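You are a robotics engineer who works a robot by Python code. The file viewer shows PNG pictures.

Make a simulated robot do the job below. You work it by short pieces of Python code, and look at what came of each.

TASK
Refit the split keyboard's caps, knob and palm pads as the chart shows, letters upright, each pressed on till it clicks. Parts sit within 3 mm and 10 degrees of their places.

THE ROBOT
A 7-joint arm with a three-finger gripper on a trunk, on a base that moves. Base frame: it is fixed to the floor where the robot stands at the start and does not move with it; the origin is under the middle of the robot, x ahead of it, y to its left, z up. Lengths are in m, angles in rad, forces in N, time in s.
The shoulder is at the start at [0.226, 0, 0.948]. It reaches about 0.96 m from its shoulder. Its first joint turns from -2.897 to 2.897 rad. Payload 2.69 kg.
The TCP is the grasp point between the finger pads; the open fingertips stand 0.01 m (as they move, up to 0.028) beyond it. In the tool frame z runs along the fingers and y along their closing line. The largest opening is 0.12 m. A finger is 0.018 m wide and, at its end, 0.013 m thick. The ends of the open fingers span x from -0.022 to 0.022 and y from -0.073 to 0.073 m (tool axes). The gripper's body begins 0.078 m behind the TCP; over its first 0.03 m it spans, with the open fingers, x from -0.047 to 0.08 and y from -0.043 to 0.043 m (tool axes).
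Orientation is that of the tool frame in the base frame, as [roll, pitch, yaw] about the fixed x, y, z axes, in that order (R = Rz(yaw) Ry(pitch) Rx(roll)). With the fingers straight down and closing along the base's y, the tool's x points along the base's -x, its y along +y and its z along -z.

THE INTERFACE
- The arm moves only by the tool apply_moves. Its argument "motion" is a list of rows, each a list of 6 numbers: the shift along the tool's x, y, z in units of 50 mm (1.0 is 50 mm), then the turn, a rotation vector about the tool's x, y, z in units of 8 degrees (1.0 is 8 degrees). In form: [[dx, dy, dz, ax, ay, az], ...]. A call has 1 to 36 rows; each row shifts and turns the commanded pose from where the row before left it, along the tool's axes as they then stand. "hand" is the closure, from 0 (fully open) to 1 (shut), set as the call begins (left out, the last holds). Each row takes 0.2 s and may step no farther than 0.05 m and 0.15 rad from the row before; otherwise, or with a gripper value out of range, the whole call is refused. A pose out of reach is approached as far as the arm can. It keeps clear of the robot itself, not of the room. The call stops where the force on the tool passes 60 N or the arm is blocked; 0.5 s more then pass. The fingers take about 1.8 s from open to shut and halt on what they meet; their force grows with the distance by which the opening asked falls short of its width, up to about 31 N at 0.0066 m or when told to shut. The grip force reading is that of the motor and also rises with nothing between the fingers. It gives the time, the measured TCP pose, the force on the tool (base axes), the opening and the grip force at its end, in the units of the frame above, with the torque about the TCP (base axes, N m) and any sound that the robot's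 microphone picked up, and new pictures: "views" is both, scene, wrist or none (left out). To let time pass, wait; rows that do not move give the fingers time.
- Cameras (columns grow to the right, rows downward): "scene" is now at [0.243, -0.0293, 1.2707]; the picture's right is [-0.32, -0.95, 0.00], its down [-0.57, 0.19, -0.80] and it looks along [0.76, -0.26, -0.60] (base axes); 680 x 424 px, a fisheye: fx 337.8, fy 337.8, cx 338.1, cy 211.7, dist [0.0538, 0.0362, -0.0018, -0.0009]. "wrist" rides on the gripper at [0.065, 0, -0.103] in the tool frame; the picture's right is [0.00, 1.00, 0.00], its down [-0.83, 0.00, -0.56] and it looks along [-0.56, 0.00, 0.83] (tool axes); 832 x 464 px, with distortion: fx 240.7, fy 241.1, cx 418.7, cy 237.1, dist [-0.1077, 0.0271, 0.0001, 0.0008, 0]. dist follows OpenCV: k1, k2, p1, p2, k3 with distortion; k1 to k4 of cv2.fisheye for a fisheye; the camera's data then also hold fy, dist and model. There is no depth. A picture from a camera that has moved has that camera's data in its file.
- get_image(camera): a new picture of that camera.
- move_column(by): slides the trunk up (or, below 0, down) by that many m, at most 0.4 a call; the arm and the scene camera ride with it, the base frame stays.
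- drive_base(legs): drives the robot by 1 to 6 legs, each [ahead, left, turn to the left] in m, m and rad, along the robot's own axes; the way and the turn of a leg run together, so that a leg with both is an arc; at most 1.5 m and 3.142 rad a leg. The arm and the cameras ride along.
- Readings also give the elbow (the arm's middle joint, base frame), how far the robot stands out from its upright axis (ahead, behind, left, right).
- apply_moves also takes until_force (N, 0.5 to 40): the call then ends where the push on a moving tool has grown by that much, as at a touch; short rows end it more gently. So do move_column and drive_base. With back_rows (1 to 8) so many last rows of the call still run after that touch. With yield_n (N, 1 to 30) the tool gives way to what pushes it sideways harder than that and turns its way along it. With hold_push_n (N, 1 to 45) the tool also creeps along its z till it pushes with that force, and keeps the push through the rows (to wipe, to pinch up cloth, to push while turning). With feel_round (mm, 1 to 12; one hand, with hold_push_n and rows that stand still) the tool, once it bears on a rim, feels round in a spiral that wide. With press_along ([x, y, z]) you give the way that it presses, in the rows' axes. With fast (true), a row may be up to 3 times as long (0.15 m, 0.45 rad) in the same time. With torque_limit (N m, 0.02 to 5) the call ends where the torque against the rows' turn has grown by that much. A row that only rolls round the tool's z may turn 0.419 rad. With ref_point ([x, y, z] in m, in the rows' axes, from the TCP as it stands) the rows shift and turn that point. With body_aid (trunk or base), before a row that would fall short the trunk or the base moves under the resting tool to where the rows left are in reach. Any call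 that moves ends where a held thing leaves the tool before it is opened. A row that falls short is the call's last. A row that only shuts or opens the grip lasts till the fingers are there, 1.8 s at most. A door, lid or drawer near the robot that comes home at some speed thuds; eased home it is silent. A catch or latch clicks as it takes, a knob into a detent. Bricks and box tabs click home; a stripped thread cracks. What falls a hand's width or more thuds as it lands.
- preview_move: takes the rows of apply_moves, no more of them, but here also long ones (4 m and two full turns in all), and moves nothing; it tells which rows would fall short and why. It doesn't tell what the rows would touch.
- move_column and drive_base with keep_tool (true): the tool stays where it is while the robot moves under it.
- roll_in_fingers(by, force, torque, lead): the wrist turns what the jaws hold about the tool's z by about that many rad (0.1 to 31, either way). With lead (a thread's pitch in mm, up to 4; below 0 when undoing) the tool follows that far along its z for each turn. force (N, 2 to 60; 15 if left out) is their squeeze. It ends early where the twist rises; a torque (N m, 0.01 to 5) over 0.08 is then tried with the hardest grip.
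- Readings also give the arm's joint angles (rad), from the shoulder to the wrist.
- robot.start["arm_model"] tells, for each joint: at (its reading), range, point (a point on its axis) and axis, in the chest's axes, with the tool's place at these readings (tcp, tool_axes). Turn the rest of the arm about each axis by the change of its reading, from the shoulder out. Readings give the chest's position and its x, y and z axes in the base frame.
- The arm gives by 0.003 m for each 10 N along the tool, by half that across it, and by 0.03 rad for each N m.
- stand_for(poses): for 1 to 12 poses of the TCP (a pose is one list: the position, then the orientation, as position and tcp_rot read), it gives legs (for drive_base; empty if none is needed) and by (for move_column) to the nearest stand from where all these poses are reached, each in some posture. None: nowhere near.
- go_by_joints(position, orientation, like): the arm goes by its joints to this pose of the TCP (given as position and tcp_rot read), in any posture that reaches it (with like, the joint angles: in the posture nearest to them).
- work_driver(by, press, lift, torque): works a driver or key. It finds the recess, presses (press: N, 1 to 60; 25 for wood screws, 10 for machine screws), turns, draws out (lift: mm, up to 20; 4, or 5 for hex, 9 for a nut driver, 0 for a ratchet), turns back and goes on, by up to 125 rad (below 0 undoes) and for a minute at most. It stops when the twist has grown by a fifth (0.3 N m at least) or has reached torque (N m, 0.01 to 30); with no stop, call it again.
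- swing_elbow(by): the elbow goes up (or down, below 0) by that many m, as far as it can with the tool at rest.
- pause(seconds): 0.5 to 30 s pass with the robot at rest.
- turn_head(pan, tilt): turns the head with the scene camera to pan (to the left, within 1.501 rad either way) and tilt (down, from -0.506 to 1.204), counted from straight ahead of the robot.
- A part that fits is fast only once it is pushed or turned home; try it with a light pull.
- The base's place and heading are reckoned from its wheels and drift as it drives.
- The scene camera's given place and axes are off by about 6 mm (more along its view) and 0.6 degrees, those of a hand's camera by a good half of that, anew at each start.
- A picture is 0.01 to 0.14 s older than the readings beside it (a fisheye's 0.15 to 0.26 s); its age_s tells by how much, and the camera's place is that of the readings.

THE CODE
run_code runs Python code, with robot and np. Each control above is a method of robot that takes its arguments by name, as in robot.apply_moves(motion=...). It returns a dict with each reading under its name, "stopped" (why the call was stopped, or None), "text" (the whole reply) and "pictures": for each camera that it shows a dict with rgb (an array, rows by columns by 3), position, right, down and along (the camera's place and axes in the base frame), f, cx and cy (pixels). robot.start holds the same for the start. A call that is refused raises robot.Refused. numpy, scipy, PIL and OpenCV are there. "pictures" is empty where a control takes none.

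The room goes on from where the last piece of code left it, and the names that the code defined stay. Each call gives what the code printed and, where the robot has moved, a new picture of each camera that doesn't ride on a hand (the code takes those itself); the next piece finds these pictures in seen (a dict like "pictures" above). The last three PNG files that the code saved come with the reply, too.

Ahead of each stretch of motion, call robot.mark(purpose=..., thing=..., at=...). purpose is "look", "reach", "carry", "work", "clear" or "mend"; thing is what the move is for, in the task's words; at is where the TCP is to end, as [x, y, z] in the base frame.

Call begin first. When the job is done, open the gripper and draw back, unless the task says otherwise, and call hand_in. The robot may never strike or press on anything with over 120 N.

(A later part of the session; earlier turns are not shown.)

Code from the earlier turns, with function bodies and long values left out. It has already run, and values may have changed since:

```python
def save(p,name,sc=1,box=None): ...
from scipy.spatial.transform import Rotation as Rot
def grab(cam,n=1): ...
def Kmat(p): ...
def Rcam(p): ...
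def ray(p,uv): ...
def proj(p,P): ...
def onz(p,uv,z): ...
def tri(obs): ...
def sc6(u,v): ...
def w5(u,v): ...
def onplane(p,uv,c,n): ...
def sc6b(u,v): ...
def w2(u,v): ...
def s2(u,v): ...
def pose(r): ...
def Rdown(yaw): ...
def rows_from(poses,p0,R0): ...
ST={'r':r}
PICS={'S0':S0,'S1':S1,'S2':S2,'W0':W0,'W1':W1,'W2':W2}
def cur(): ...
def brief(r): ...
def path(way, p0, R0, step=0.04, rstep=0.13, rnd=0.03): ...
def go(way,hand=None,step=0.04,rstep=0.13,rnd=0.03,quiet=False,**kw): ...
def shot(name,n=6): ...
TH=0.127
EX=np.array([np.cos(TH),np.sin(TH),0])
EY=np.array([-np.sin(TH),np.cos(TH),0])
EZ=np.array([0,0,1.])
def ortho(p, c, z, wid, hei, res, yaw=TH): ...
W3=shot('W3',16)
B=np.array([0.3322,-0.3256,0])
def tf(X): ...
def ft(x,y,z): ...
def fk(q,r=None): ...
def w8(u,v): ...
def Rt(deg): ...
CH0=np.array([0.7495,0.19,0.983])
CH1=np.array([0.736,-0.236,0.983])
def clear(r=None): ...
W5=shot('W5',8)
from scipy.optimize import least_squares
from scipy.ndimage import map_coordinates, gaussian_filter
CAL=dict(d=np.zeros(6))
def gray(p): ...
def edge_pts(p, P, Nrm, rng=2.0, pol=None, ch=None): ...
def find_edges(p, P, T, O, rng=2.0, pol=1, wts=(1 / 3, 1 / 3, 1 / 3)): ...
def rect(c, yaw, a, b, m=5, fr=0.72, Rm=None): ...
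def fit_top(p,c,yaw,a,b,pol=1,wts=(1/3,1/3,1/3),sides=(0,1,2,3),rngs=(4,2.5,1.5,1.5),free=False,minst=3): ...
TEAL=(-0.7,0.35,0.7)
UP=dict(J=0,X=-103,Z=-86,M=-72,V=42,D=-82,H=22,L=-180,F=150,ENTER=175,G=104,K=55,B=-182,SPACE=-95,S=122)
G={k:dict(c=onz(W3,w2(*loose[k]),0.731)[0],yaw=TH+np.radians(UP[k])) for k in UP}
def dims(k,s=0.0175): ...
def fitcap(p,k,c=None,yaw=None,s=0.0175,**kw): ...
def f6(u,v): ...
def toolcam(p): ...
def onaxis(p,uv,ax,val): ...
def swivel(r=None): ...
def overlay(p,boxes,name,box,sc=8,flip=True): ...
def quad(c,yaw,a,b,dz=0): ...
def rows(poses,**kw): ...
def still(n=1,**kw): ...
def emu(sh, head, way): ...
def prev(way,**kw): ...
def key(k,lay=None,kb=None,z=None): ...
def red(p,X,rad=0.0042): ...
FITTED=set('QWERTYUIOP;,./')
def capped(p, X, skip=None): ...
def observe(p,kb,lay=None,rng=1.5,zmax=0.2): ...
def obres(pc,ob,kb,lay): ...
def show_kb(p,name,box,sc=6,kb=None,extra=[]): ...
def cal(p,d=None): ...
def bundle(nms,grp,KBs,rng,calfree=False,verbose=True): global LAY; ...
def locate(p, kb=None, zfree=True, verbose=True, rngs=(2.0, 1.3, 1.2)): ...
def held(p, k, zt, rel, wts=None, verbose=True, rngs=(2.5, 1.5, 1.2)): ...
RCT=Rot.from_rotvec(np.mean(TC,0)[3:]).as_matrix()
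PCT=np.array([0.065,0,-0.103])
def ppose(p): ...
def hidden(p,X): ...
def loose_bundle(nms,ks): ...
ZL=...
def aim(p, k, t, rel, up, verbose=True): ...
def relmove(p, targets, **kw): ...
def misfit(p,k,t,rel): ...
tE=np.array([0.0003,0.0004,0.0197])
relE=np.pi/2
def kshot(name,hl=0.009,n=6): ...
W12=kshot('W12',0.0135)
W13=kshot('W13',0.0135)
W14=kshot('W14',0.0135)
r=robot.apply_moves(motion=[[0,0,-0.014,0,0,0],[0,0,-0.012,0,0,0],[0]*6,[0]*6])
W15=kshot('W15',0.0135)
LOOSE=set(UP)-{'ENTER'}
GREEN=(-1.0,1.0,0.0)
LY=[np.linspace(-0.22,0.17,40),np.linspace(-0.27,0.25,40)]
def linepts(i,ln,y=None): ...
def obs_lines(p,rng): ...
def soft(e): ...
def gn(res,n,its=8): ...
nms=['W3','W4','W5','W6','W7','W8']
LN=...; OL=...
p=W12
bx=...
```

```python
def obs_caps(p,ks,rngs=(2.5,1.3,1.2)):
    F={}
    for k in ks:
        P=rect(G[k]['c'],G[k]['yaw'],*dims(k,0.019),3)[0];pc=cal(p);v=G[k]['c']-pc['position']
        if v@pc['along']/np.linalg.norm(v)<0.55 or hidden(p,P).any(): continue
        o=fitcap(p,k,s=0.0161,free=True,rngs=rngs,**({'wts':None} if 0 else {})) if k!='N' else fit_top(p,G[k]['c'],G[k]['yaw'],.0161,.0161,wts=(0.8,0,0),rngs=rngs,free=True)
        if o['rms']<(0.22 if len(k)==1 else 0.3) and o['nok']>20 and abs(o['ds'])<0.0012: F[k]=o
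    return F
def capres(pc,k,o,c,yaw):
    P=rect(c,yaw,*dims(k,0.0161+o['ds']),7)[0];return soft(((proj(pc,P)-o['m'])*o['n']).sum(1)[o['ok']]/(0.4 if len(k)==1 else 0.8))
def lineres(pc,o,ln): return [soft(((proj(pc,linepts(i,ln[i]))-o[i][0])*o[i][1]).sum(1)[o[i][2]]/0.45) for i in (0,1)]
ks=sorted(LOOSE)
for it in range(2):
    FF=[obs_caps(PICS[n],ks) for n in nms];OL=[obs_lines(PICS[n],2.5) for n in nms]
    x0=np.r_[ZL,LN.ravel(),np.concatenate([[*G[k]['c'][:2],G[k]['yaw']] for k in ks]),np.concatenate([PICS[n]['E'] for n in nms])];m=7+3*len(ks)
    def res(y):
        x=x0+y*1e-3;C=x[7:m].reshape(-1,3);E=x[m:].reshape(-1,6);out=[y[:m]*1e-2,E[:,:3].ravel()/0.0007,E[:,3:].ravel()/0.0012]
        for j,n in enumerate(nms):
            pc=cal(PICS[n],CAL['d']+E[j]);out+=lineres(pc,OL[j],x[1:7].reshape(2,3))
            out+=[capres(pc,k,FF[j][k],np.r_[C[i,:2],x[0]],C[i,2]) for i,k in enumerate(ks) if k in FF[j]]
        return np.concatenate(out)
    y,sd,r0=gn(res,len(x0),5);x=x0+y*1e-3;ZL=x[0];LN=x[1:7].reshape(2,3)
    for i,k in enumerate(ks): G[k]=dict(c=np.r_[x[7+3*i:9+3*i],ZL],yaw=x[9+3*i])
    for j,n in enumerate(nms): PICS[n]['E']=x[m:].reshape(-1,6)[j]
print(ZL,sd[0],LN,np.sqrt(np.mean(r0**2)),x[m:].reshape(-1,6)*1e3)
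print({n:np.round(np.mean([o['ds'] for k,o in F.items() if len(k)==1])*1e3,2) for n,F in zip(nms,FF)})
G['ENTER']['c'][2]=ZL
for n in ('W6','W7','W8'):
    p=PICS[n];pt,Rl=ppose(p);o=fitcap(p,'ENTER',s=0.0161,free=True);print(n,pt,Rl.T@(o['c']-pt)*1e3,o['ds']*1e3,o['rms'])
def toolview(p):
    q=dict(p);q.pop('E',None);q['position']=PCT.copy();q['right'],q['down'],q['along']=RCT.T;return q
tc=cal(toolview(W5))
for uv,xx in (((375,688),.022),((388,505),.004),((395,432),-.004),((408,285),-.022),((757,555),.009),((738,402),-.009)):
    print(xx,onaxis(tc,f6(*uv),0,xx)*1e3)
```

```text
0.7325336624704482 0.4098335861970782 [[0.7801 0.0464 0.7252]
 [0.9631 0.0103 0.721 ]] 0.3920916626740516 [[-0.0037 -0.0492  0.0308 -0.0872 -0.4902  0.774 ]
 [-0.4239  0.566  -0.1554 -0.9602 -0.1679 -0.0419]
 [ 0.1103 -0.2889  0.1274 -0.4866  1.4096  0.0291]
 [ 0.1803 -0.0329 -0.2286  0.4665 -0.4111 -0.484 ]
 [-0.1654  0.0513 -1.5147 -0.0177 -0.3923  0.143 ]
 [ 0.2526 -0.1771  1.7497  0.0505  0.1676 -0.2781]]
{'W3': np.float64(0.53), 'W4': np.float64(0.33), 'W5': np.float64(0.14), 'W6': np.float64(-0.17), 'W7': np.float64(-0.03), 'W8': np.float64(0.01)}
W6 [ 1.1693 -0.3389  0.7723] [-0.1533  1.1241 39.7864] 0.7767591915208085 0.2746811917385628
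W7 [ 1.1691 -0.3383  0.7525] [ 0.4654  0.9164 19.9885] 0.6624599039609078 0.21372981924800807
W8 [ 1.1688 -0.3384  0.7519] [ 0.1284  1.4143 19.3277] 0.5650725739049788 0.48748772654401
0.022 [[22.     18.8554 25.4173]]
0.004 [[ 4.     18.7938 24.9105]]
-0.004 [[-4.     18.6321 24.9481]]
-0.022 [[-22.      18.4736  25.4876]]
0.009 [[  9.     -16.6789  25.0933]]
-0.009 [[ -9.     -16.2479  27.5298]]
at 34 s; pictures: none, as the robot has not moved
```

```python
Y0=0.00115
def boxpts(lo,hi,n=3):
    return np.array(np.meshgrid(*[np.linspace(a,b,n) for a,b in zip(lo,hi)])).reshape(3,-1).T
def toolpts(w):
    th=np.linspace(0,2*np.pi,12,endpoint=False)
    return np.vstack([boxpts((-.022,w/2,0),(.022,w/2+.013,.035)),boxpts((-.009,-w/2-.013,0),(.009,-w/2,.035)),boxpts((-.024,-w/2-.025,-.07),(.024,w/2+.025,0)),
      boxpts((-.027,-.043,-.14),(.027,.043,-.078)),boxpts((-.047,-.018,-.135),(-.027,.018,-.085)),boxpts((.055,-.016,-.135),(.088,.016,-.092)),
      np.vstack([np.c_[r*np.cos(th),r*np.sin(th),0*th+z] for r,z in((.036,-.15),(.038,-.18),(.04,-.205),(.052,-.235))])])
def segd(P,a,b):
    t=np.clip((P-a)@(b-a)/((b-a)@(b-a)),0,1);return np.linalg.norm(P-a-t[:,None]*(b-a),axis=1)
def room(P):
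    T=tf(P);xs=T[:,0]-0.04*T[:,1];Q=np.c_[xs,T[:,2]]
    dy=np.clip(np.abs(T[:,1]+0.023)-0.214,0,None)
    d={'chart':np.hypot(segd(Q,np.array([0.592,0.722]),np.array([0.742,0.981]))-0.003,dy).min(),'wall':(0.963-T[:,0]).min()}
    g=[]
    for y in (0.106,-0.156):
        e=segd(Q,np.array([0.768,0.725]),np.array([0.708,0.925]));inside=(xs<0.768-(T[:,2]-0.725)*0.3)&(xs>0.592+(T[:,2]-0.722)*0.58)
        g.append(np.hypot(np.where(inside,0,e),T[:,1]-y).min()-0.003)
    d['gusset']=min(g)
    d['printer']=np.linalg.norm(np.clip(np.maximum(np.array([0.82,-0.5,0.7])-T,T-np.array([0.97,-0.325,0.87])),0,None),axis=1).min()
    return d
def check(poses,w=0.034):
    tp=toolpts(w);o={}
    for p,R in poses:
        for k,v in room(p+tp@R.T).items(): o[k]=min(o.get(k,9),v)
    return {k:round(float(v),3) for k,v in o.items()}
def ik(p,R,sw,r=None,q0=None):
    r=dict(r or ST['r'])
    def res(q):
        J,Rq=fk(q,r);r['joint angles']=q
        return np.r_[(J[7]-p)*10,Rot.from_matrix(Rq@R.T).as_rotvec(),np.radians(swivel(r)-sw)]
    s=least_squares(res,q0 if q0 is not None else [-0.4,1.9,2.0,1.2,1.0,1.2,0]);return s.x,np.abs(s.fun).max()
def fclear(q,r=None):
    J=tf(fk(q,r)[0]);a=J[4]+(J[4]-J[5])*0.4;b=J[5]
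    A=a+np.linspace(0,1,60)[:,None]*(b-a);C=CH0+np.linspace(0,1,80)[:,None]*(CH1-CH0)
    return np.linalg.norm(A[:,None]-C[None],axis=2).min()
X=onz(cal(W3),w2(765,591),0.738)[0];G['knob']=dict(c=X,yaw=0);X=onz(cal(W3),w2(876,604),0.732)[0];G['padL']=dict(c=X,yaw=0)
for k,ps in (('B',263),('G',282),('F',60),('F',240),('S',30),('S',300),('K',54),('K',144),('K',234),('SPACE',80),('L',87),('L',177),('H',115),('padL',112),('padL',22)):
    c=G[k]['c'];o=[]
    for z,sw in((0.805,0),(0.7555,50),(0.7555,62)):
        q,e=ik(np.r_[c[:2],z],Rt(ps),sw);o.append(round(fclear(q),3))
    print(k,ps,o,'q',np.round(q,2),'%.3f'%e,check([(np.r_[c[:2],z],Rt(ps)) for z in np.arange(0.755,1.0,0.02)]))
```

```text
B 263 [np.float64(0.055), np.float64(0.07), np.float64(0.077)] q [-0.41  1.95  2.61  1.01  0.56  1.07 -1.56] 0.000 {'chart': 0.094, 'wall': 0.026, 'gusset': 0.082, 'printer': 0.129}
G 282 [np.float64(0.056), np.float64(0.054), np.float64(0.059)] q [-0.5   2.11  2.56  1.39  0.64  0.91 -2.04] 0.000 {'chart': 0.034, 'wall': 0.09, 'gusset': 0.019, 'printer': 0.106}
F 60 [np.float64(0.056), np.float64(0.048), np.float64(0.053)] q [-0.64  2.04  2.59  1.23  0.6   0.98  2.08] 0.000 {'chart': 0.028, 'wall': 0.085, 'gusset': 0.052, 'printer': 0.192}
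F 240 [np.float64(0.056), np.float64(0.048), np.float64(0.053)] q [-0.64  2.04  2.59  1.23  0.6   0.98 -1.06] 0.000 {'chart': 0.032, 'wall': 0.08, 'gusset': 0.089, 'printer': 0.225}
S 30 [np.float64(0.055), np.float64(0.076), np.float64(0.084)] q [-0.25  1.92  2.62  0.94  0.55  1.1   2.39] 0.000 {'chart': 0.092, 'wall': 0.008, 'gusset': 0.12, 'printer': 0.025}
S 300 [np.float64(0.055), np.float64(0.076), np.float64(0.084)] q [-0.25  1.92  2.62  0.94  0.55  1.1  -2.33] 0.000 {'chart': 0.107, 'wall': 0.008, 'gusset': 0.114, 'printer': 0.033}
K 54 [np.float64(0.056), np.float64(0.057), np.float64(0.062)] q [-0.39  2.12  2.56  1.41  0.64  0.9   1.82] 0.000 {'chart': 0.036, 'wall': 0.089, 'gusset': 0.057, 'printer': 0.035}
K 144 [np.float64(0.056), np.float64(0.057), np.float64(0.062)] q [-0.39  2.12  2.56  1.41  0.64  0.9   0.25] 0.000 {'chart': 0.036, 'wall': 0.06, 'gusset': 0.073, 'printer': 0.025}
K 234 [np.float64(0.056), np.float64(0.057), np.float64(0.062)] q [-0.39  2.12  2.56  1.41  0.64  0.9  -1.32] 0.000 {'chart': 0.036, 'wall': 0.076, 'gusset': 0.057, 'printer': 0.043}
SPACE 80 [np.float64(0.055), np.float64(0.073), np.float64(0.081)] q [-0.35  1.97  2.61  1.04  0.57  1.06  1.55] 0.000 {'chart': 0.098, 'wall': 0.026, 'gusset': 0.09, 'printer': 0.042}
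L 87 [np.float64(0.056), np.float64(0.05), np.float64(0.056)] q [-0.64  1.93  2.62  0.95  0.56  1.1   1.78] 0.000 {'chart': 0.052, 'wall': 0.063, 'gusset': 0.078, 'printer': 0.249}
L 177 [np.float64(0.056), np.float64(0.05), np.float64(0.056)] q [-0.64  1.93  2.62  0.95  0.56  1.1   0.2 ] 0.000 {'chart': 0.052, 'wall': 0.026, 'gusset': 0.077, 'printer': 0.293}
H 115 [np.float64(0.056), np.float64(0.046), np.float64(0.051)] q [-0.65  1.86  2.63  0.79  0.53  1.17  1.38] 0.000 {'chart': 0.055, 'wall': 0.058, 'gusset': 0.063, 'printer': 0.289}
padL 112 [np.float64(0.055), np.float64(0.061), np.float64(0.068)] q [-0.44  1.84  2.63  0.75  0.53  1.19  1.25] 0.000 {'chart': 0.109, 'wall': 0.009, 'gusset': 0.118, 'printer': 0.163}
padL 22 [np.float64(0.055), np.float64(0.061), np.float64(0.068)] q [-0.44  1.84  2.63  0.75  0.53  1.19  2.82] 0.000 {'chart': 0.074, 'wall': 0.009, 'gusset': 0.099, 'printer': 0.2}
at 34 s; pictures: none, as the robot has not moved
```

```python
def shift_map(dx,dy,dyaw,about):
    global LN,CH0,CH1
    Rz=Rot.from_euler('z',dyaw).as_matrix();f=lambda X:(X-about)@Rz.T+about+np.array([dx,dy,0])
    for k in G: G[k]=dict(c=f(G[k]['c']),yaw=G[k]['yaw']+dyaw)
    for i in (0,1):
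        a=tf(f(linepts(i,LN[i],np.array([-0.2,0.2]))));s=(a[1,0]-a[0,0])/(a[1,1]-a[0,1]);LN[i,:2]=[a[0,0]-s*a[0,1],s]
d=ft(0.0016,-0.0019,0)-B;shift_map(d[0],d[1],np.radians(-0.23),ft(0.477,0,0))
def setE(p,y,about):
    # world-frame correction y=(dx,dy,dz,rx,ry,rz) about a point -> camera-frame E
    q=dict(p);q['E']=np.zeros(6);pc=cal(q);Rw=Rot.from_rotvec(y[3:]).as_matrix()
    pos=about+Rw@(pc['position']-about)+y[:3];Rn=Rw@Rcam(pc);R=Rcam(p)
    return np.r_[R.T@(pos-p['position']),Rot.from_matrix(R.T@Rn).as_rotvec()]-CAL['d']
def locate_back(p,wide=False,verbose=True):
    p['E']=np.zeros(6);about=ppose(p)[0];Y=np.zeros(6);sig=np.array([3,3,1.0,1.2,1.2,5.0]) if wide else np.array([1.2,1.2,1.0,1.2,1.2,2.5])
    for rng,rr in ((5,(5,3,1.5,1.2)),(2,(2,1.3,1.2))):
        F=obs_caps(p,sorted(LOOSE),rr);OL=obs_lines(p,rng)
        def res(y):
            pc=cal(p,CAL['d']+setE(p,(Y+y)*1e-3,about))
            return np.concatenate([(Y+y)/sig]+lineres(pc,OL,LN)+[capres(pc,k,o,G[k]['c'],G[k]['yaw']) for k,o in F.items()])
        y,sd,r0=gn(res,6);Y=Y+y;p['E']=setE(p,Y*1e-3,about)
    p['Y']=Y
    if verbose: print('  back corr',np.round(Y,2),'sd',np.round(sd[:3],2),'rms %.2f'%np.sqrt(np.mean(r0**2)),list(F),[int(o[2].sum()) for o in OL])
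    return F
def psi_of(R): return np.degrees(np.arctan2(R[1,1],R[0,1])-np.pi/2-TH)
PSI={'v':279.0}
def turnway(pts,a,b,fr):
    return [(p,Rt(a+(b-a)*f)) for p,f in zip(pts,fr)]
def run(way,hand=None,w=0.034,p=None,minclear=0.008,**kw):
    p0,R0=cur() if p is None else ppose(p);ps=path(way,p0,R0,**kw);rw=rows_from(ps,p0,R0);ck=check(ps,w)
    t=robot.preview_move(motion=rw[:36])['text']
    print('  rows',len(rw),ck,'' if 'every row' in t else t)
    assert 'every row' in t and min(ck.values())>=minclear and len(rw)<=36
    r=robot.apply_moves(motion=rw,**({} if hand is None else {'hand':float(hand)}));ST['r']=r
    if r['stopped']: print('STOPPED',r['stopped'])
    brief(r);return r
def to_back(k,psi,hand=0.72,z=0.806,R=None,off=np.zeros(3),name=None):
    c=G[k]['c'];R=Rt(psi) if R is None else R;tgt=np.r_[c[:2],z]-R@np.array([0,Y0,0])+off;t=tf(tgt);s=tf(cur()[0]);xd=np.clip(t[0],0.835,0.88)
    robot.mark(purpose='reach',thing=name or 'cap '+k,at=[float(v) for v in np.r_[c[:2],0.755]])
    pts=[ft(s[0]+0.004,s[1],max(s[2],0.81)+0.015),ft(0.675,s[1]+(t[1]-s[1])*0.55,1.045),ft(xd-0.008,s[1]+(t[1]-s[1])*0.95,1.047),ft(xd,t[1],0.90),tgt]
    way=turnway(pts,PSI['v'],psi,(0,0.55,0.9,1,1));way[-1]=(tgt,R)
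    run(way,hand=hand,w=0.12*(1-hand));PSI['v']=psi;clear()
def release(w=0.0225):
    r=still(hand=1-w/0.12);return r
robot.mark(purpose='clear',thing='thumb cap ENTER',at=list(cur()[0]+EZ*0.04))
brief(release())
to_back('B',np.degrees(G['B']['yaw']-TH)%360+90,hand=1-0.026/0.12)
print(swivel())
```

```text
t 34.9 p [0.7613, -0.3024, 0.7769] rot [-3.132, 0.002, 1.862] F [-0.3, -0.1, 0.4] T [-0.01, 0.01, 0.0] w 0.0218 0.0 
  q [-2.077, 1.588, 1.639, 2.494, 1.607, 1.52, -2.162] el [0.4119, -0.2281, 1.0353] tr 0.006 ['mean force: [-0.54, -1.05, -1.23]']
  rows 22 {'chart': 0.027, 'wall': 0.026, 'gusset': 0.077, 'printer': 0.128} 
t 39.9 p [1.228, -0.3632, 0.8056] rot [3.141, -0.002, 1.591] F [0.4, 0.5, -0.4] T [0.01, 0.0, 0.02] w 0.0262 0.0 
  q [-0.667, 1.651, 1.679, 1.03, 1.447, 1.52, -1.831] el [0.8706, -0.3105, 1.0571] tr 0.006 
  tf tcp [ 0.8838 -0.1508  0.8056] elbow [ 0.5352 -0.0558  1.0557] wrist [ 0.8837 -0.1519  1.0417] forearm axis to chart edge 0.067
7.654178481456934
at 40 s; pictures: scene
```

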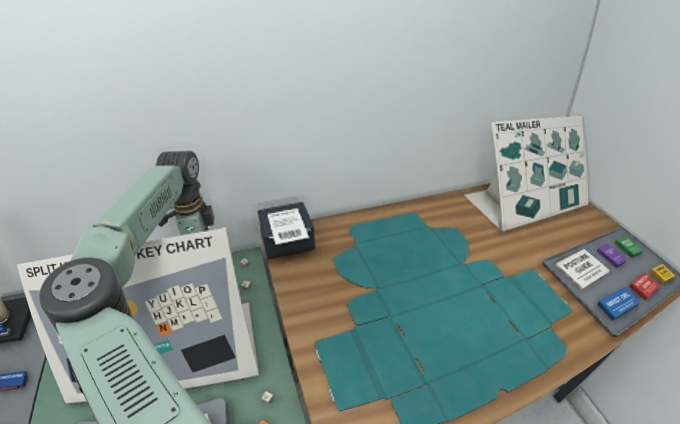

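```python
def elbow_up(sw=59):
    p,R=cur();q0=np.array(ST['r']['joint angles'],float)
    for s in (sw,sw-2,sw-4,sw-6,sw-9):
        q,e=ik(p,R,s,q0=q0)
        if q[1]<2.155 and q[2]<2.555: break
    by=fk(q)[0][3][2]-fk(q0)[0][3][2]
    r=robot.swing_elbow(by=float(by));ST['r']=r;print('  elbow up %.3f swivel %.1f'%(by,swivel()),r['stopped'] or '')
def bshot(name,wide=False,n=6):
    p=shot(name,n);p['F']=locate_back(p,wide);return p
def show_back(p,name='w2.png',box=(290,150,560,464),sc=5):
    overlay(p,[(quad(G[k]['c'],G[k]['yaw'],*dims(k,.0161)),(255,0,0)) for k in LOOSE]+[(linepts(i,LN[i])[j:j+2],(0,255,255)) for i in (0,1) for j in range(0,39,3) if (linepts(i,LN[i])[j]-cal(p)['position'])@cal(p)['along']/np.linalg.norm(linepts(i,LN[i])[j]-cal(p)['position'])>0.55],name,box,sc)
elbow_up();clear()
p=bshot('B1',True);show_back(p,box=(200,100,640,464),sc=4)
```

```text
elbow up 0.106 swivel 53.4 
  tf tcp [ 0.8842 -0.1506  0.8057] elbow [ 0.5415 -0.1136  1.1533] wrist [ 0.8833 -0.1524  1.0413] forearm axis to chart edge 0.109
  back corr [-1.09 -0.15 -0.59 -0.37 -0.03  1.86] sd [0.43 2.98 0.17] rms 0.55 [] [17, 8]
code19:10: RuntimeWarning: invalid value encountered in cast
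  cv2.polylines(a,[np.round(uv*16).astype(np.int32)],True,col,1,cv2.LINE_AA,4)
at 41 s; pictures: scene, w2.png
```

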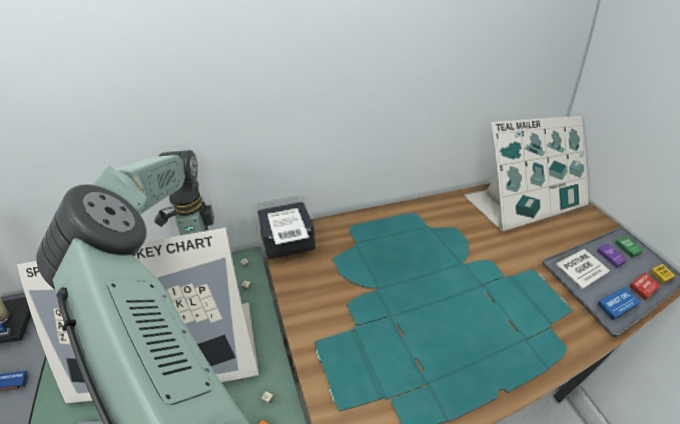

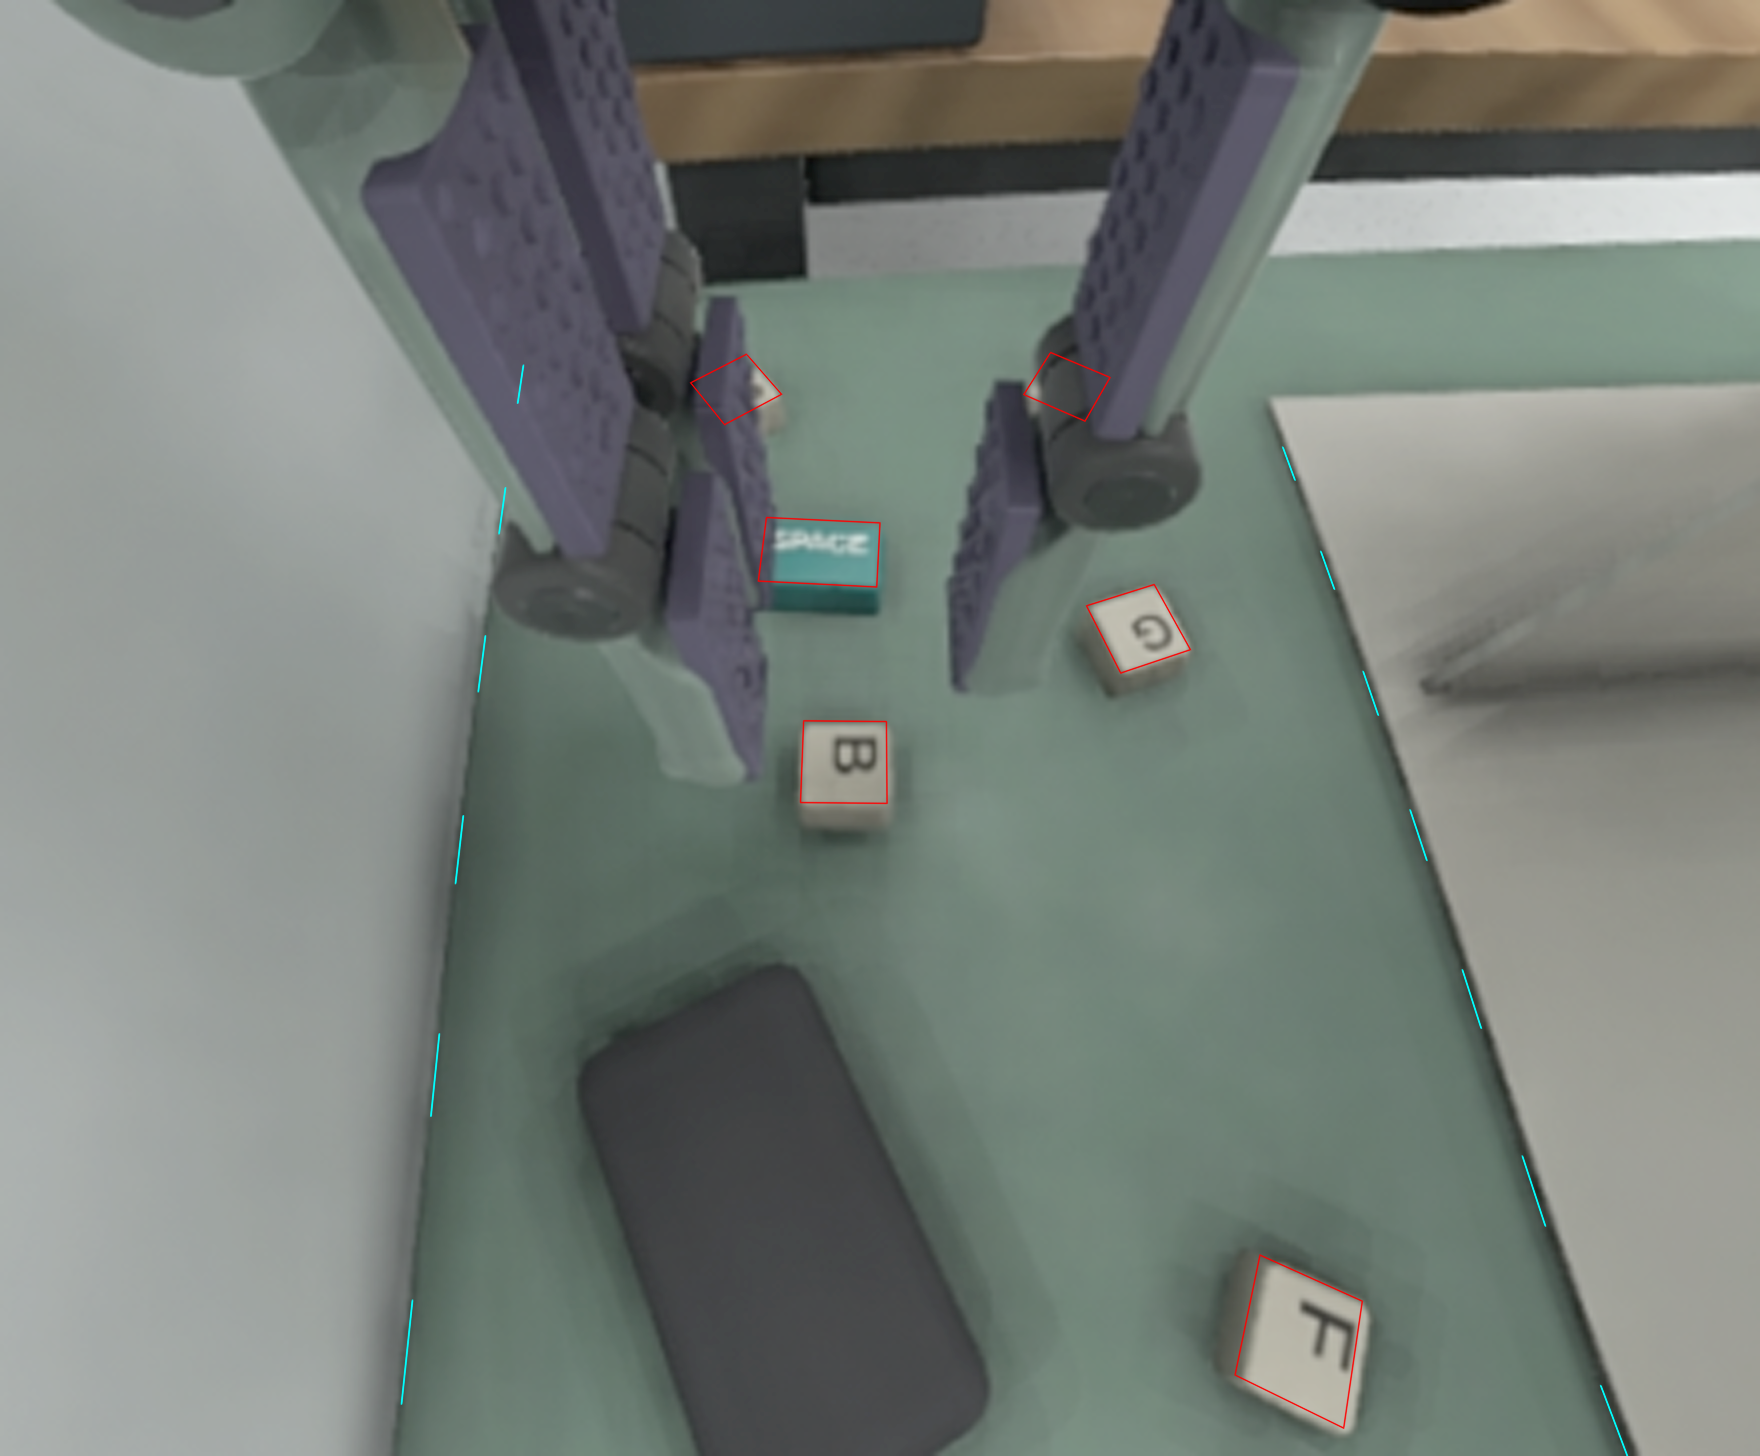

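```python
for k in 'BGF':
    P=rect(G[k]['c'],G[k]['yaw'],*dims(k,0.019),3)[0]
    o=fitcap(p,k,s=0.0161,free=True,rngs=(2,1.3,1.2));print(k,hidden(p,P).sum(),o['rms'],o['nok'],o['ds']*1e3,(o['c']-G[k]['c'])*1e3)
```

```text
B 0 0.3609654675750261 28 0.38462746548005367 [-0.3197  0.5866  0.    ]
G 6 0.08254509037366566 28 -0.08095170159794367 [-0.565   0.1618  0.    ]
F 1 2.452411644147206e-09 0 2.452411644147206e-06 [ 88.4752 -35.032    0.    ]
at 41 s; pictures: none, as the robot has not moved
```

```python
def capw(k): return TEAL if len(k)>1 else ((0.9,0,-0.3) if k=='N' else (1/3,1/3,1/3))
def cap_edges(p,k,c,yaw,rng,held=False):
    pc=cal(p);v=c-pc['position'];dist=np.linalg.norm(v)
    if v@pc['along']/dist<0.55: return None
    s=0.0161+(-0.0004+0.0022*dist);P,T,O,sd=rect(c,yaw,*dims(k,s),7)
    ok=np.ones(len(P),bool) if held else ~(hidden(p,P+O*0.0008)|hidden(p,P-O*0.0008))
    if ok.sum()<5: return None
    m,n,st=find_edges(p,P,T,O,rng,1,capw(k));w=np.clip((st-2)/14,0,1)*ok*(1 if len(k)==1 else 0.6)
    return dict(m=m,n=n,w=w,s=s,sd=sd) if (w>0).sum()>=5 else None
def capres(pc,k,o,c,yaw):
    e=((proj(pc,rect(c,yaw,*dims(k,o['s']),7)[0])-o['m'])*o['n']).sum(1)/0.35
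    return (np.sign(e)*np.sqrt(np.log1p(e*e))*o['w'])
def locate_back(p,wide=False,verbose=True):
    p['E']=np.zeros(6);about=ppose(p)[0];Y=np.zeros(6);sig=np.array([3,3,1.0,1.2,1.2,5.0]) if wide else np.array([1.2,1.2,1.0,1.2,1.2,2.5])
    for rng in (4,2.5,1.5,1.2):
        F={k:cap_edges(p,k,G[k]['c'],G[k]['yaw'],min(rng,3)) for k in sorted(LOOSE)};F={k:o for k,o in F.items() if o}
        OL=obs_lines(p,rng*1.5) if p.get('lines',True) else None
        def res(y):
            pc=cal(p,CAL['d']+setE(p,(Y+y)*1e-3,about))
            return np.concatenate([(Y+y)/sig]+(lineres(pc,OL,LN) if OL else [])+[capres(pc,k,o,G[k]['c'],G[k]['yaw']) for k,o in F.items()])
        y,sd,r0=gn(res,6,6);Y=Y+y;p['E']=setE(p,Y*1e-3,about)
    p['Y']=Y
    if verbose: print('  back corr',np.round(Y,2),'sd',np.round(sd[:3],2),'rms %.2f'%np.sqrt(np.mean(r0**2)),list(F),[int(o[2].sum()) for o in OL] if OL else '')
    return F
def fit1(p,k,c,yaw,held=False,rngs=(2,1.3,1.2)):
    c=c.copy();pc=cal(p)
    for rng in rngs:
        o=cap_edges(p,k,c,yaw,rng,held)
        y,sd,r0=gn(lambda y:np.r_[capres(pc,k,o,c+np.r_[y[:2],0]*1e-3,yaw+y[2]*1e-2),y/3],3,6);c=c+np.r_[y[:2],0]*1e-3;yaw+=y[2]*1e-2
    e=((proj(pc,rect(c,yaw,*dims(k,o['s']),7)[0])-o['m'])*o['n']).sum(1)
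    return c,yaw,[(round(float(np.median(e[o['sd']==i])),2),round(float(o['w'][o['sd']==i].mean()),1)) for i in range(4)]
locate_back(p,True)
for k in 'BGF':
    c,y,e=fit1(p,k,G[k]['c'],G[k]['yaw']);print(k,(c-G[k]['c'])*1e3,np.degrees(y-G[k]['yaw']),e)
for n in ('W5','W6'):
    pass
show_back(p,box=(330,220,560,464),sc=6)
```

```text
back corr [-0.63 -0.95 -1.3  -1.02  2.24 -3.25] sd [0.12 0.12 0.14] rms 0.81 ['B', 'F', 'G', 'SPACE'] [16, 8]
B [ 0.2643 -0.0117  0.    ] -0.33866134363145567 [(-0.78, 0.7), (0.08, 1.0), (-0.18, 1.0), (0.12, 1.0)]
G [-0.1561 -0.1536  0.    ] -0.4301481158172003 [(0.01, 1.0), (0.06, 0.7), (0.13, 0.0), (0.16, 0.4)]
F [-0.2141  0.0466  0.    ] -0.8583633773446845 [(0.18, 1.0), (-0.0, 1.0), (0.13, 1.0), (-1.21, 0.0)]
at 41 s; pictures: w2.png
```

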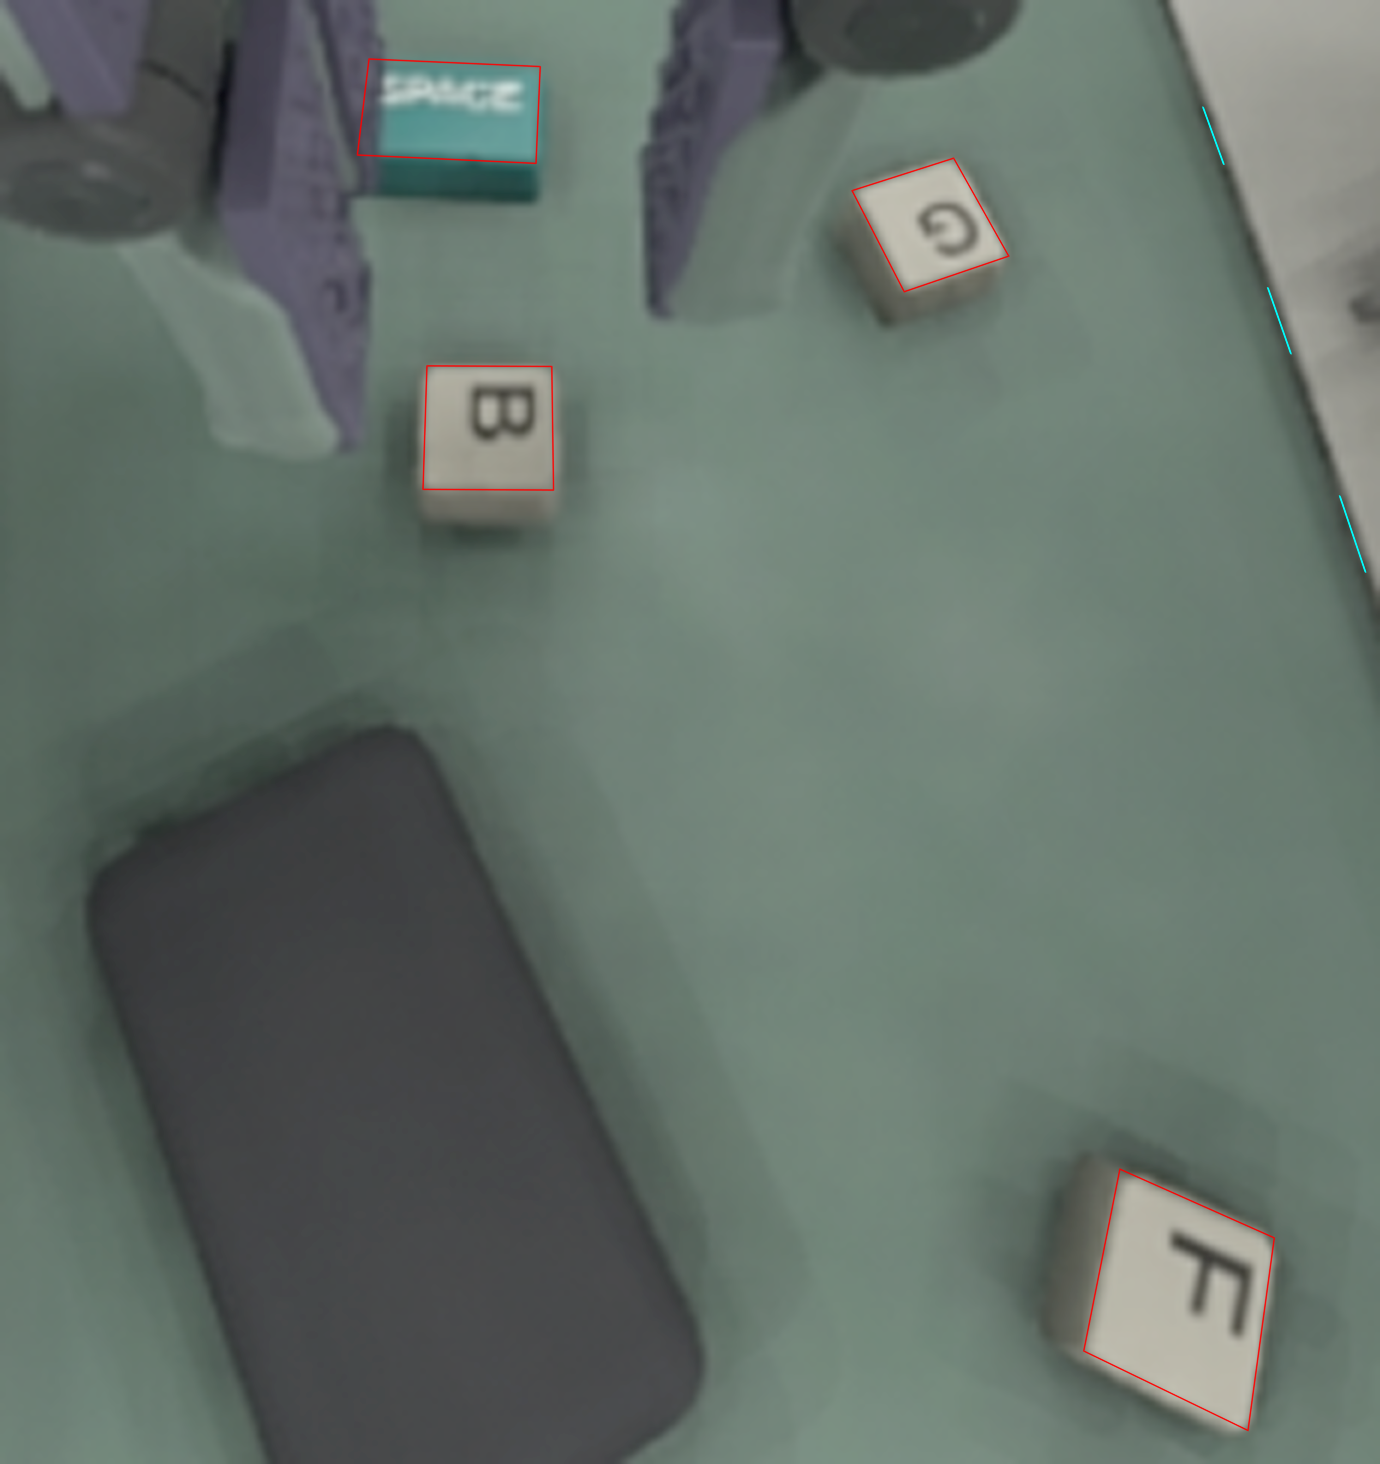

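```python
def in_tool(p,c,yaw):
    pt,Rl=ppose(p);return Rl.T@(c-pt),(yaw-(np.arctan2(Rl[1,1],Rl[0,1])-np.pi/2)+np.pi)%(2*np.pi)-np.pi
def down_to(p,k,zt,psi):
    c=G[k]['c'];R=Rt(psi);p0,R0=ppose(p);tgt=c-R@np.array([0,Y0,zt])
    d=tgt-p0;r=relmove(p,[(np.r_[tgt[:2],p0[2]+d[2]*0.62],R),(tgt,R)]);clear();print('  swivel %.1f'%swivel(),'F',r['contact_force'])
    q=bshot(k+'2');t,rel=in_tool(q,c,G[k]['yaw']);print('  cap in tool',t*1e3,'rel %.1f'%np.degrees(rel))
    return q,t
def grip(k,w=0.0175):
    r=still(hand=1-(w-0.0045)/0.12);print('  grip',r['grip_width'],r['grip_force'],r['contact_force'])
    q=shot(k+'3');q['held']=0.009;LOOSE.discard(k);locate_back(q);return q
def crop2(a,b,name='w2.png'): save(np.hstack([x['rgb'][::-1,::-1][205:320,365:465] for x in (a,b)]),name,8)
psi=np.degrees(G['B']['yaw']-TH)%360+90
q,t=down_to(p,'B',0.0207,psi)
q3=grip('B')
for x in (q,q3):
    c,y,e=fit1(x,'B',G['B']['c'],G['B']['yaw'],held=True);t,rel=in_tool(x,c,y);print(t*1e3,np.degrees(rel),e)
crop2(q,q3)
```

```text
tf tcp [ 0.8888 -0.1479  0.7524] elbow [ 0.5506 -0.1008  1.1076] wrist [ 0.8886 -0.1494  0.9882] forearm axis to chart edge 0.064
  swivel 45.3 F [0.3, 0.8, -0.2]
  back corr [-2.45 -0.32  1.74  0.4   1.34  0.54] sd [0.1  0.12 0.13] rms 0.59 ['B', 'F', 'SPACE'] [15, 7]
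  cap in tool [-1.3687  0.1756 20.3027] rel -90.2
  grip 0.0174 17.6 [0.3, -0.2, 0.1]
  back corr [-2.02 -1.1   0.27 -0.42  0.27  0.72] sd [0.14 0.14 0.11] rms 0.40 ['F', 'SPACE'] [16, 8]
[-1.283   0.0769 20.3028] -89.58535074542607 [(-1.05, 0.0), (-0.0, 0.9), (0.02, 0.8), (-1.2, 0.0)]
[-2.1182  0.3305 20.0716] -89.15746795593395 [(0.41, 0.3), (-0.05, 0.5), (-0.77, 0.2), (-1.19, 0.0)]
at 43 s; pictures: scene, w2.png
```

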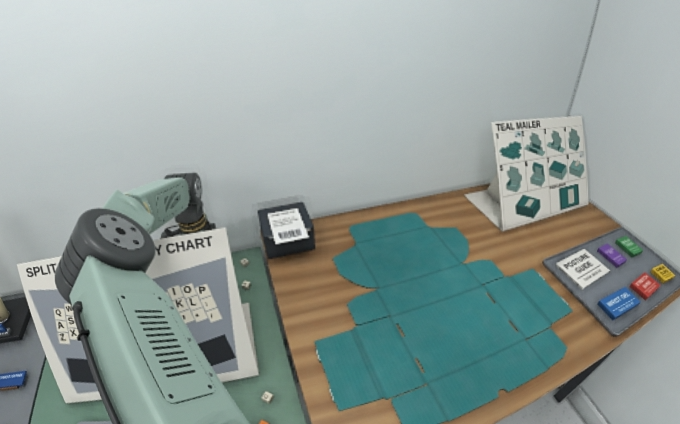

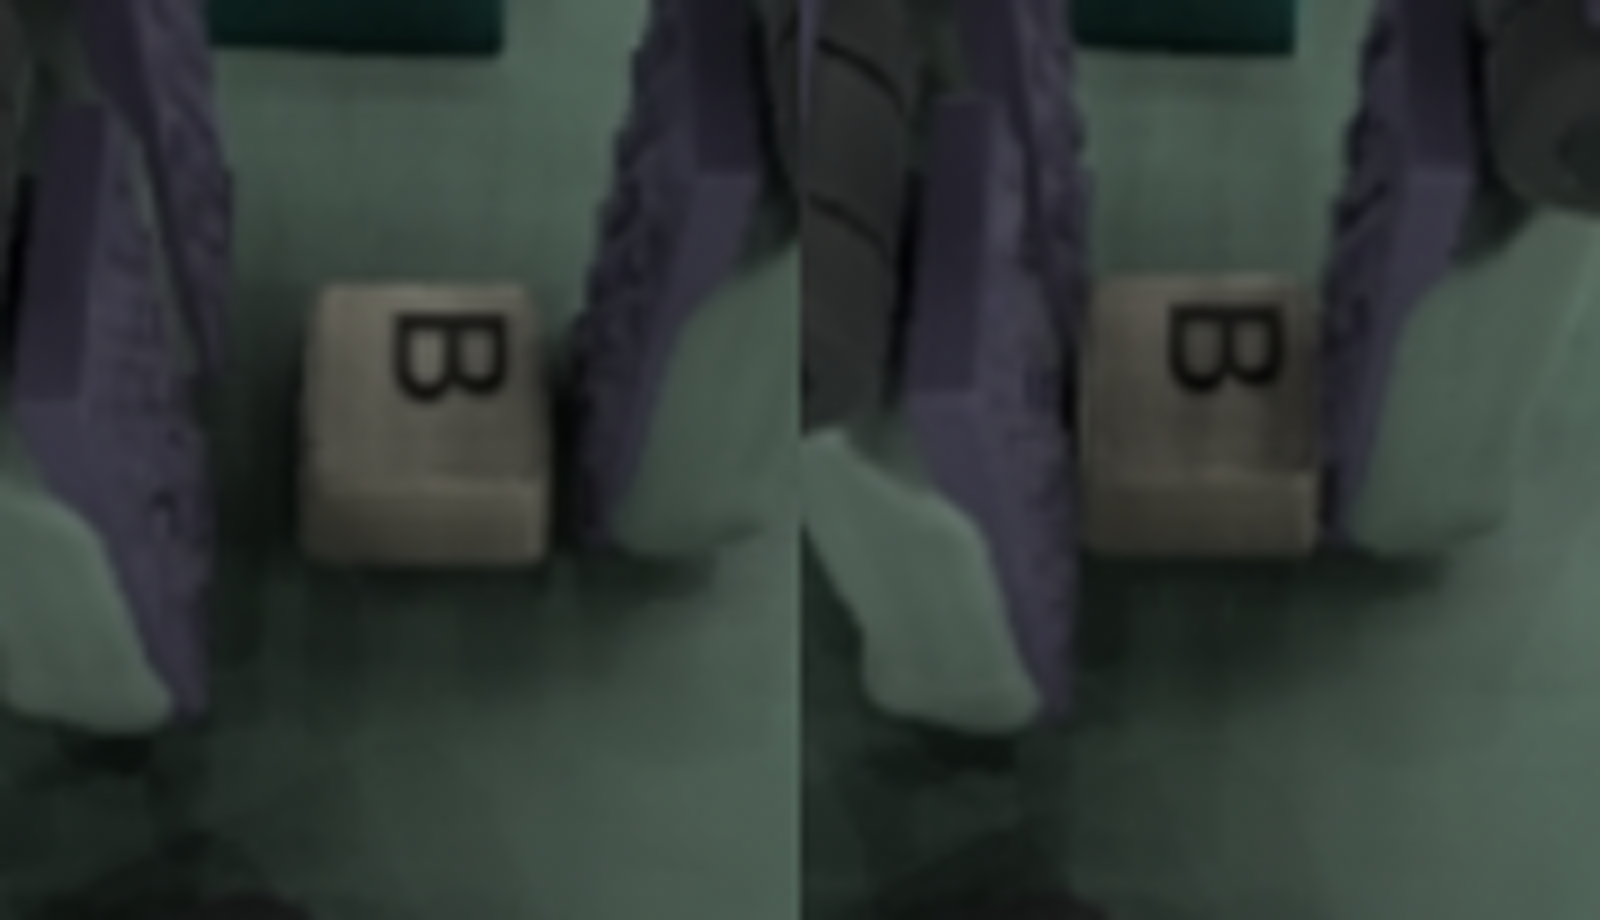

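```python
from scipy.optimize import minimize
def hp(p):
    if 'hp' not in p:
        g=np.log(p['rgb'].astype(float).mean(2)+8);p['hp']=gaussian_filter(g,0.6)-gaussian_filter(g,2.0)
    return p['hp']
def track(pa,pb,k,t,rel):
    # shift (tool x,y, yaw) of the cap's lettering from picture pa to pb, cap top at t in pa
    tc=cal(toolview(pa));a,b=dims(k,0.0128);U,L=np.meshgrid(np.linspace(-a/2,a/2,26),np.linspace(-b/2,b/2,26));U=U.ravel();L=L.ravel()
    def pts(d):
        r=rel+d[2]*0.02   # tool x is minus heading, tool y is left
        return t+np.c_[-(U*np.cos(r)-L*np.sin(r))+d[0]*1e-3,U*np.sin(r)+L*np.cos(r)+d[1]*1e-3,0*U]
    smp=lambda p,d:map_coordinates(hp(p),proj(tc,pts(d)).T[::-1],order=1)
    A=smp(pa,[0,0,0]);A=A-A.mean();A/=np.linalg.norm(A)
    def f(d):
        Bv=smp(pb,d);Bv=Bv-Bv.mean();return -(A@Bv)/np.linalg.norm(Bv)
    g=[(f([x,y,0]),x,y) for x in np.arange(-3,3.1,.5) for y in np.arange(-3,3.1,.5)];_,x,y=min(g)
    s=minimize(f,[x,y,0],method='Nelder-Mead',options=dict(xatol=0.01,fatol=1e-5,initial_simplex=np.array([x,y,0])+np.vstack([np.zeros(3),np.eye(3)*0.3])))
    return s.x*[1e-3,1e-3,0.02],-s.fun
HELD={}
def set_held(k,q):
    c,y,e=fit1(q,k,G[k]['c'],G[k]['yaw'],held=True);t,rel=in_tool(q,c,y)
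    HELD.update(k=k,pic=q,t0=t,rel0=rel,rel=np.round(rel/(np.pi/2))*np.pi/2)
def upd_held(p):
    d,s=track(HELD['pic'],p,HELD['k'],HELD['t0'],HELD['rel0']);t=HELD['t0']+np.r_[d[:2],0]
    print('  held at',t*1e3,'rel %.1f ncc %.2f'%(np.degrees(HELD['rel0']+d[2]),s))
    HELD['t']=np.array([t[0],Y0,t[2]]);HELD['ncc']=s;return HELD['t']
set_held('B',q);upd_held(q3)
def to_keys(k,up=0.022,name=None,extra=0):
    t,rel=HELD['t'],HELD['rel'];c,y=key(k);R=Rdown(y-rel);tgt=c+EZ*up-R@t;psi=psi_of(R)%360+extra
    s=tf(cur()[0]);e=tf(tgt);xd=np.clip(s[0],0.835,0.88);Rs=cur()[1]
    robot.mark(purpose='carry',thing=name or 'cap '+k,at=[float(v) for v in c-R@t])
    pts=[ft(s[0]+np.clip(xd-s[0],-0.008,0.004),s[1],0.81),ft(xd,s[1],0.90),ft(xd-0.008,s[1]+(e[1]-s[1])*0.05,1.05),ft(0.675,s[1]+(e[1]-s[1])*0.45,1.048),ft(e[0]+0.008,e[1],e[2]+0.045),tgt]
    way=turnway(pts,PSI['v'],psi,(0,0,0.1,0.45,0.97,1));way[-1]=(tgt,R)
    run(way,w=0.02);PSI['v']=psi
    p=kshot(k+'4');upd_held(p);misfit(p,k,HELD['t'],rel);return p
p=to_keys('B')
show_kb(p,'w2.png',(270,170,560,464),kb=p['kb'])
```

```text
held at [-2.0002  1.874  20.3028] rel -89.5 ncc 0.97
  rows 32 {'chart': 0.03, 'wall': 0.026, 'gusset': 0.095, 'printer': 0.128} 
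t 50.1 p [0.7845, -0.2271, 0.7984] rot [3.141, -0.005, -1.632] F [-0.3, -0.6, 0.4] T [0.0, 0.03, -0.02] w 0.0174 17.7 
  q [-2.033, 1.513, 1.532, 2.264, 1.585, 1.637, 1.52] el [0.4213, -0.2223, 1.0093] tr 0.006 
  kb shift mm [-1.7506 -0.2843] yaw 0.10 dz 0.57 sd [0.0486 0.034  0.6673 0.1182] rms 0.47 axchjnTUY
  held at [-1.9419  1.8956 20.3028] rel -89.8 ncc 0.97
  cap off: tool x 0.44 y -3.61, above seat 21.66 mm, yaw 0.10 deg, tilt [-0.0964 -0.3128]
at 50 s; pictures: scene, w2.png
```

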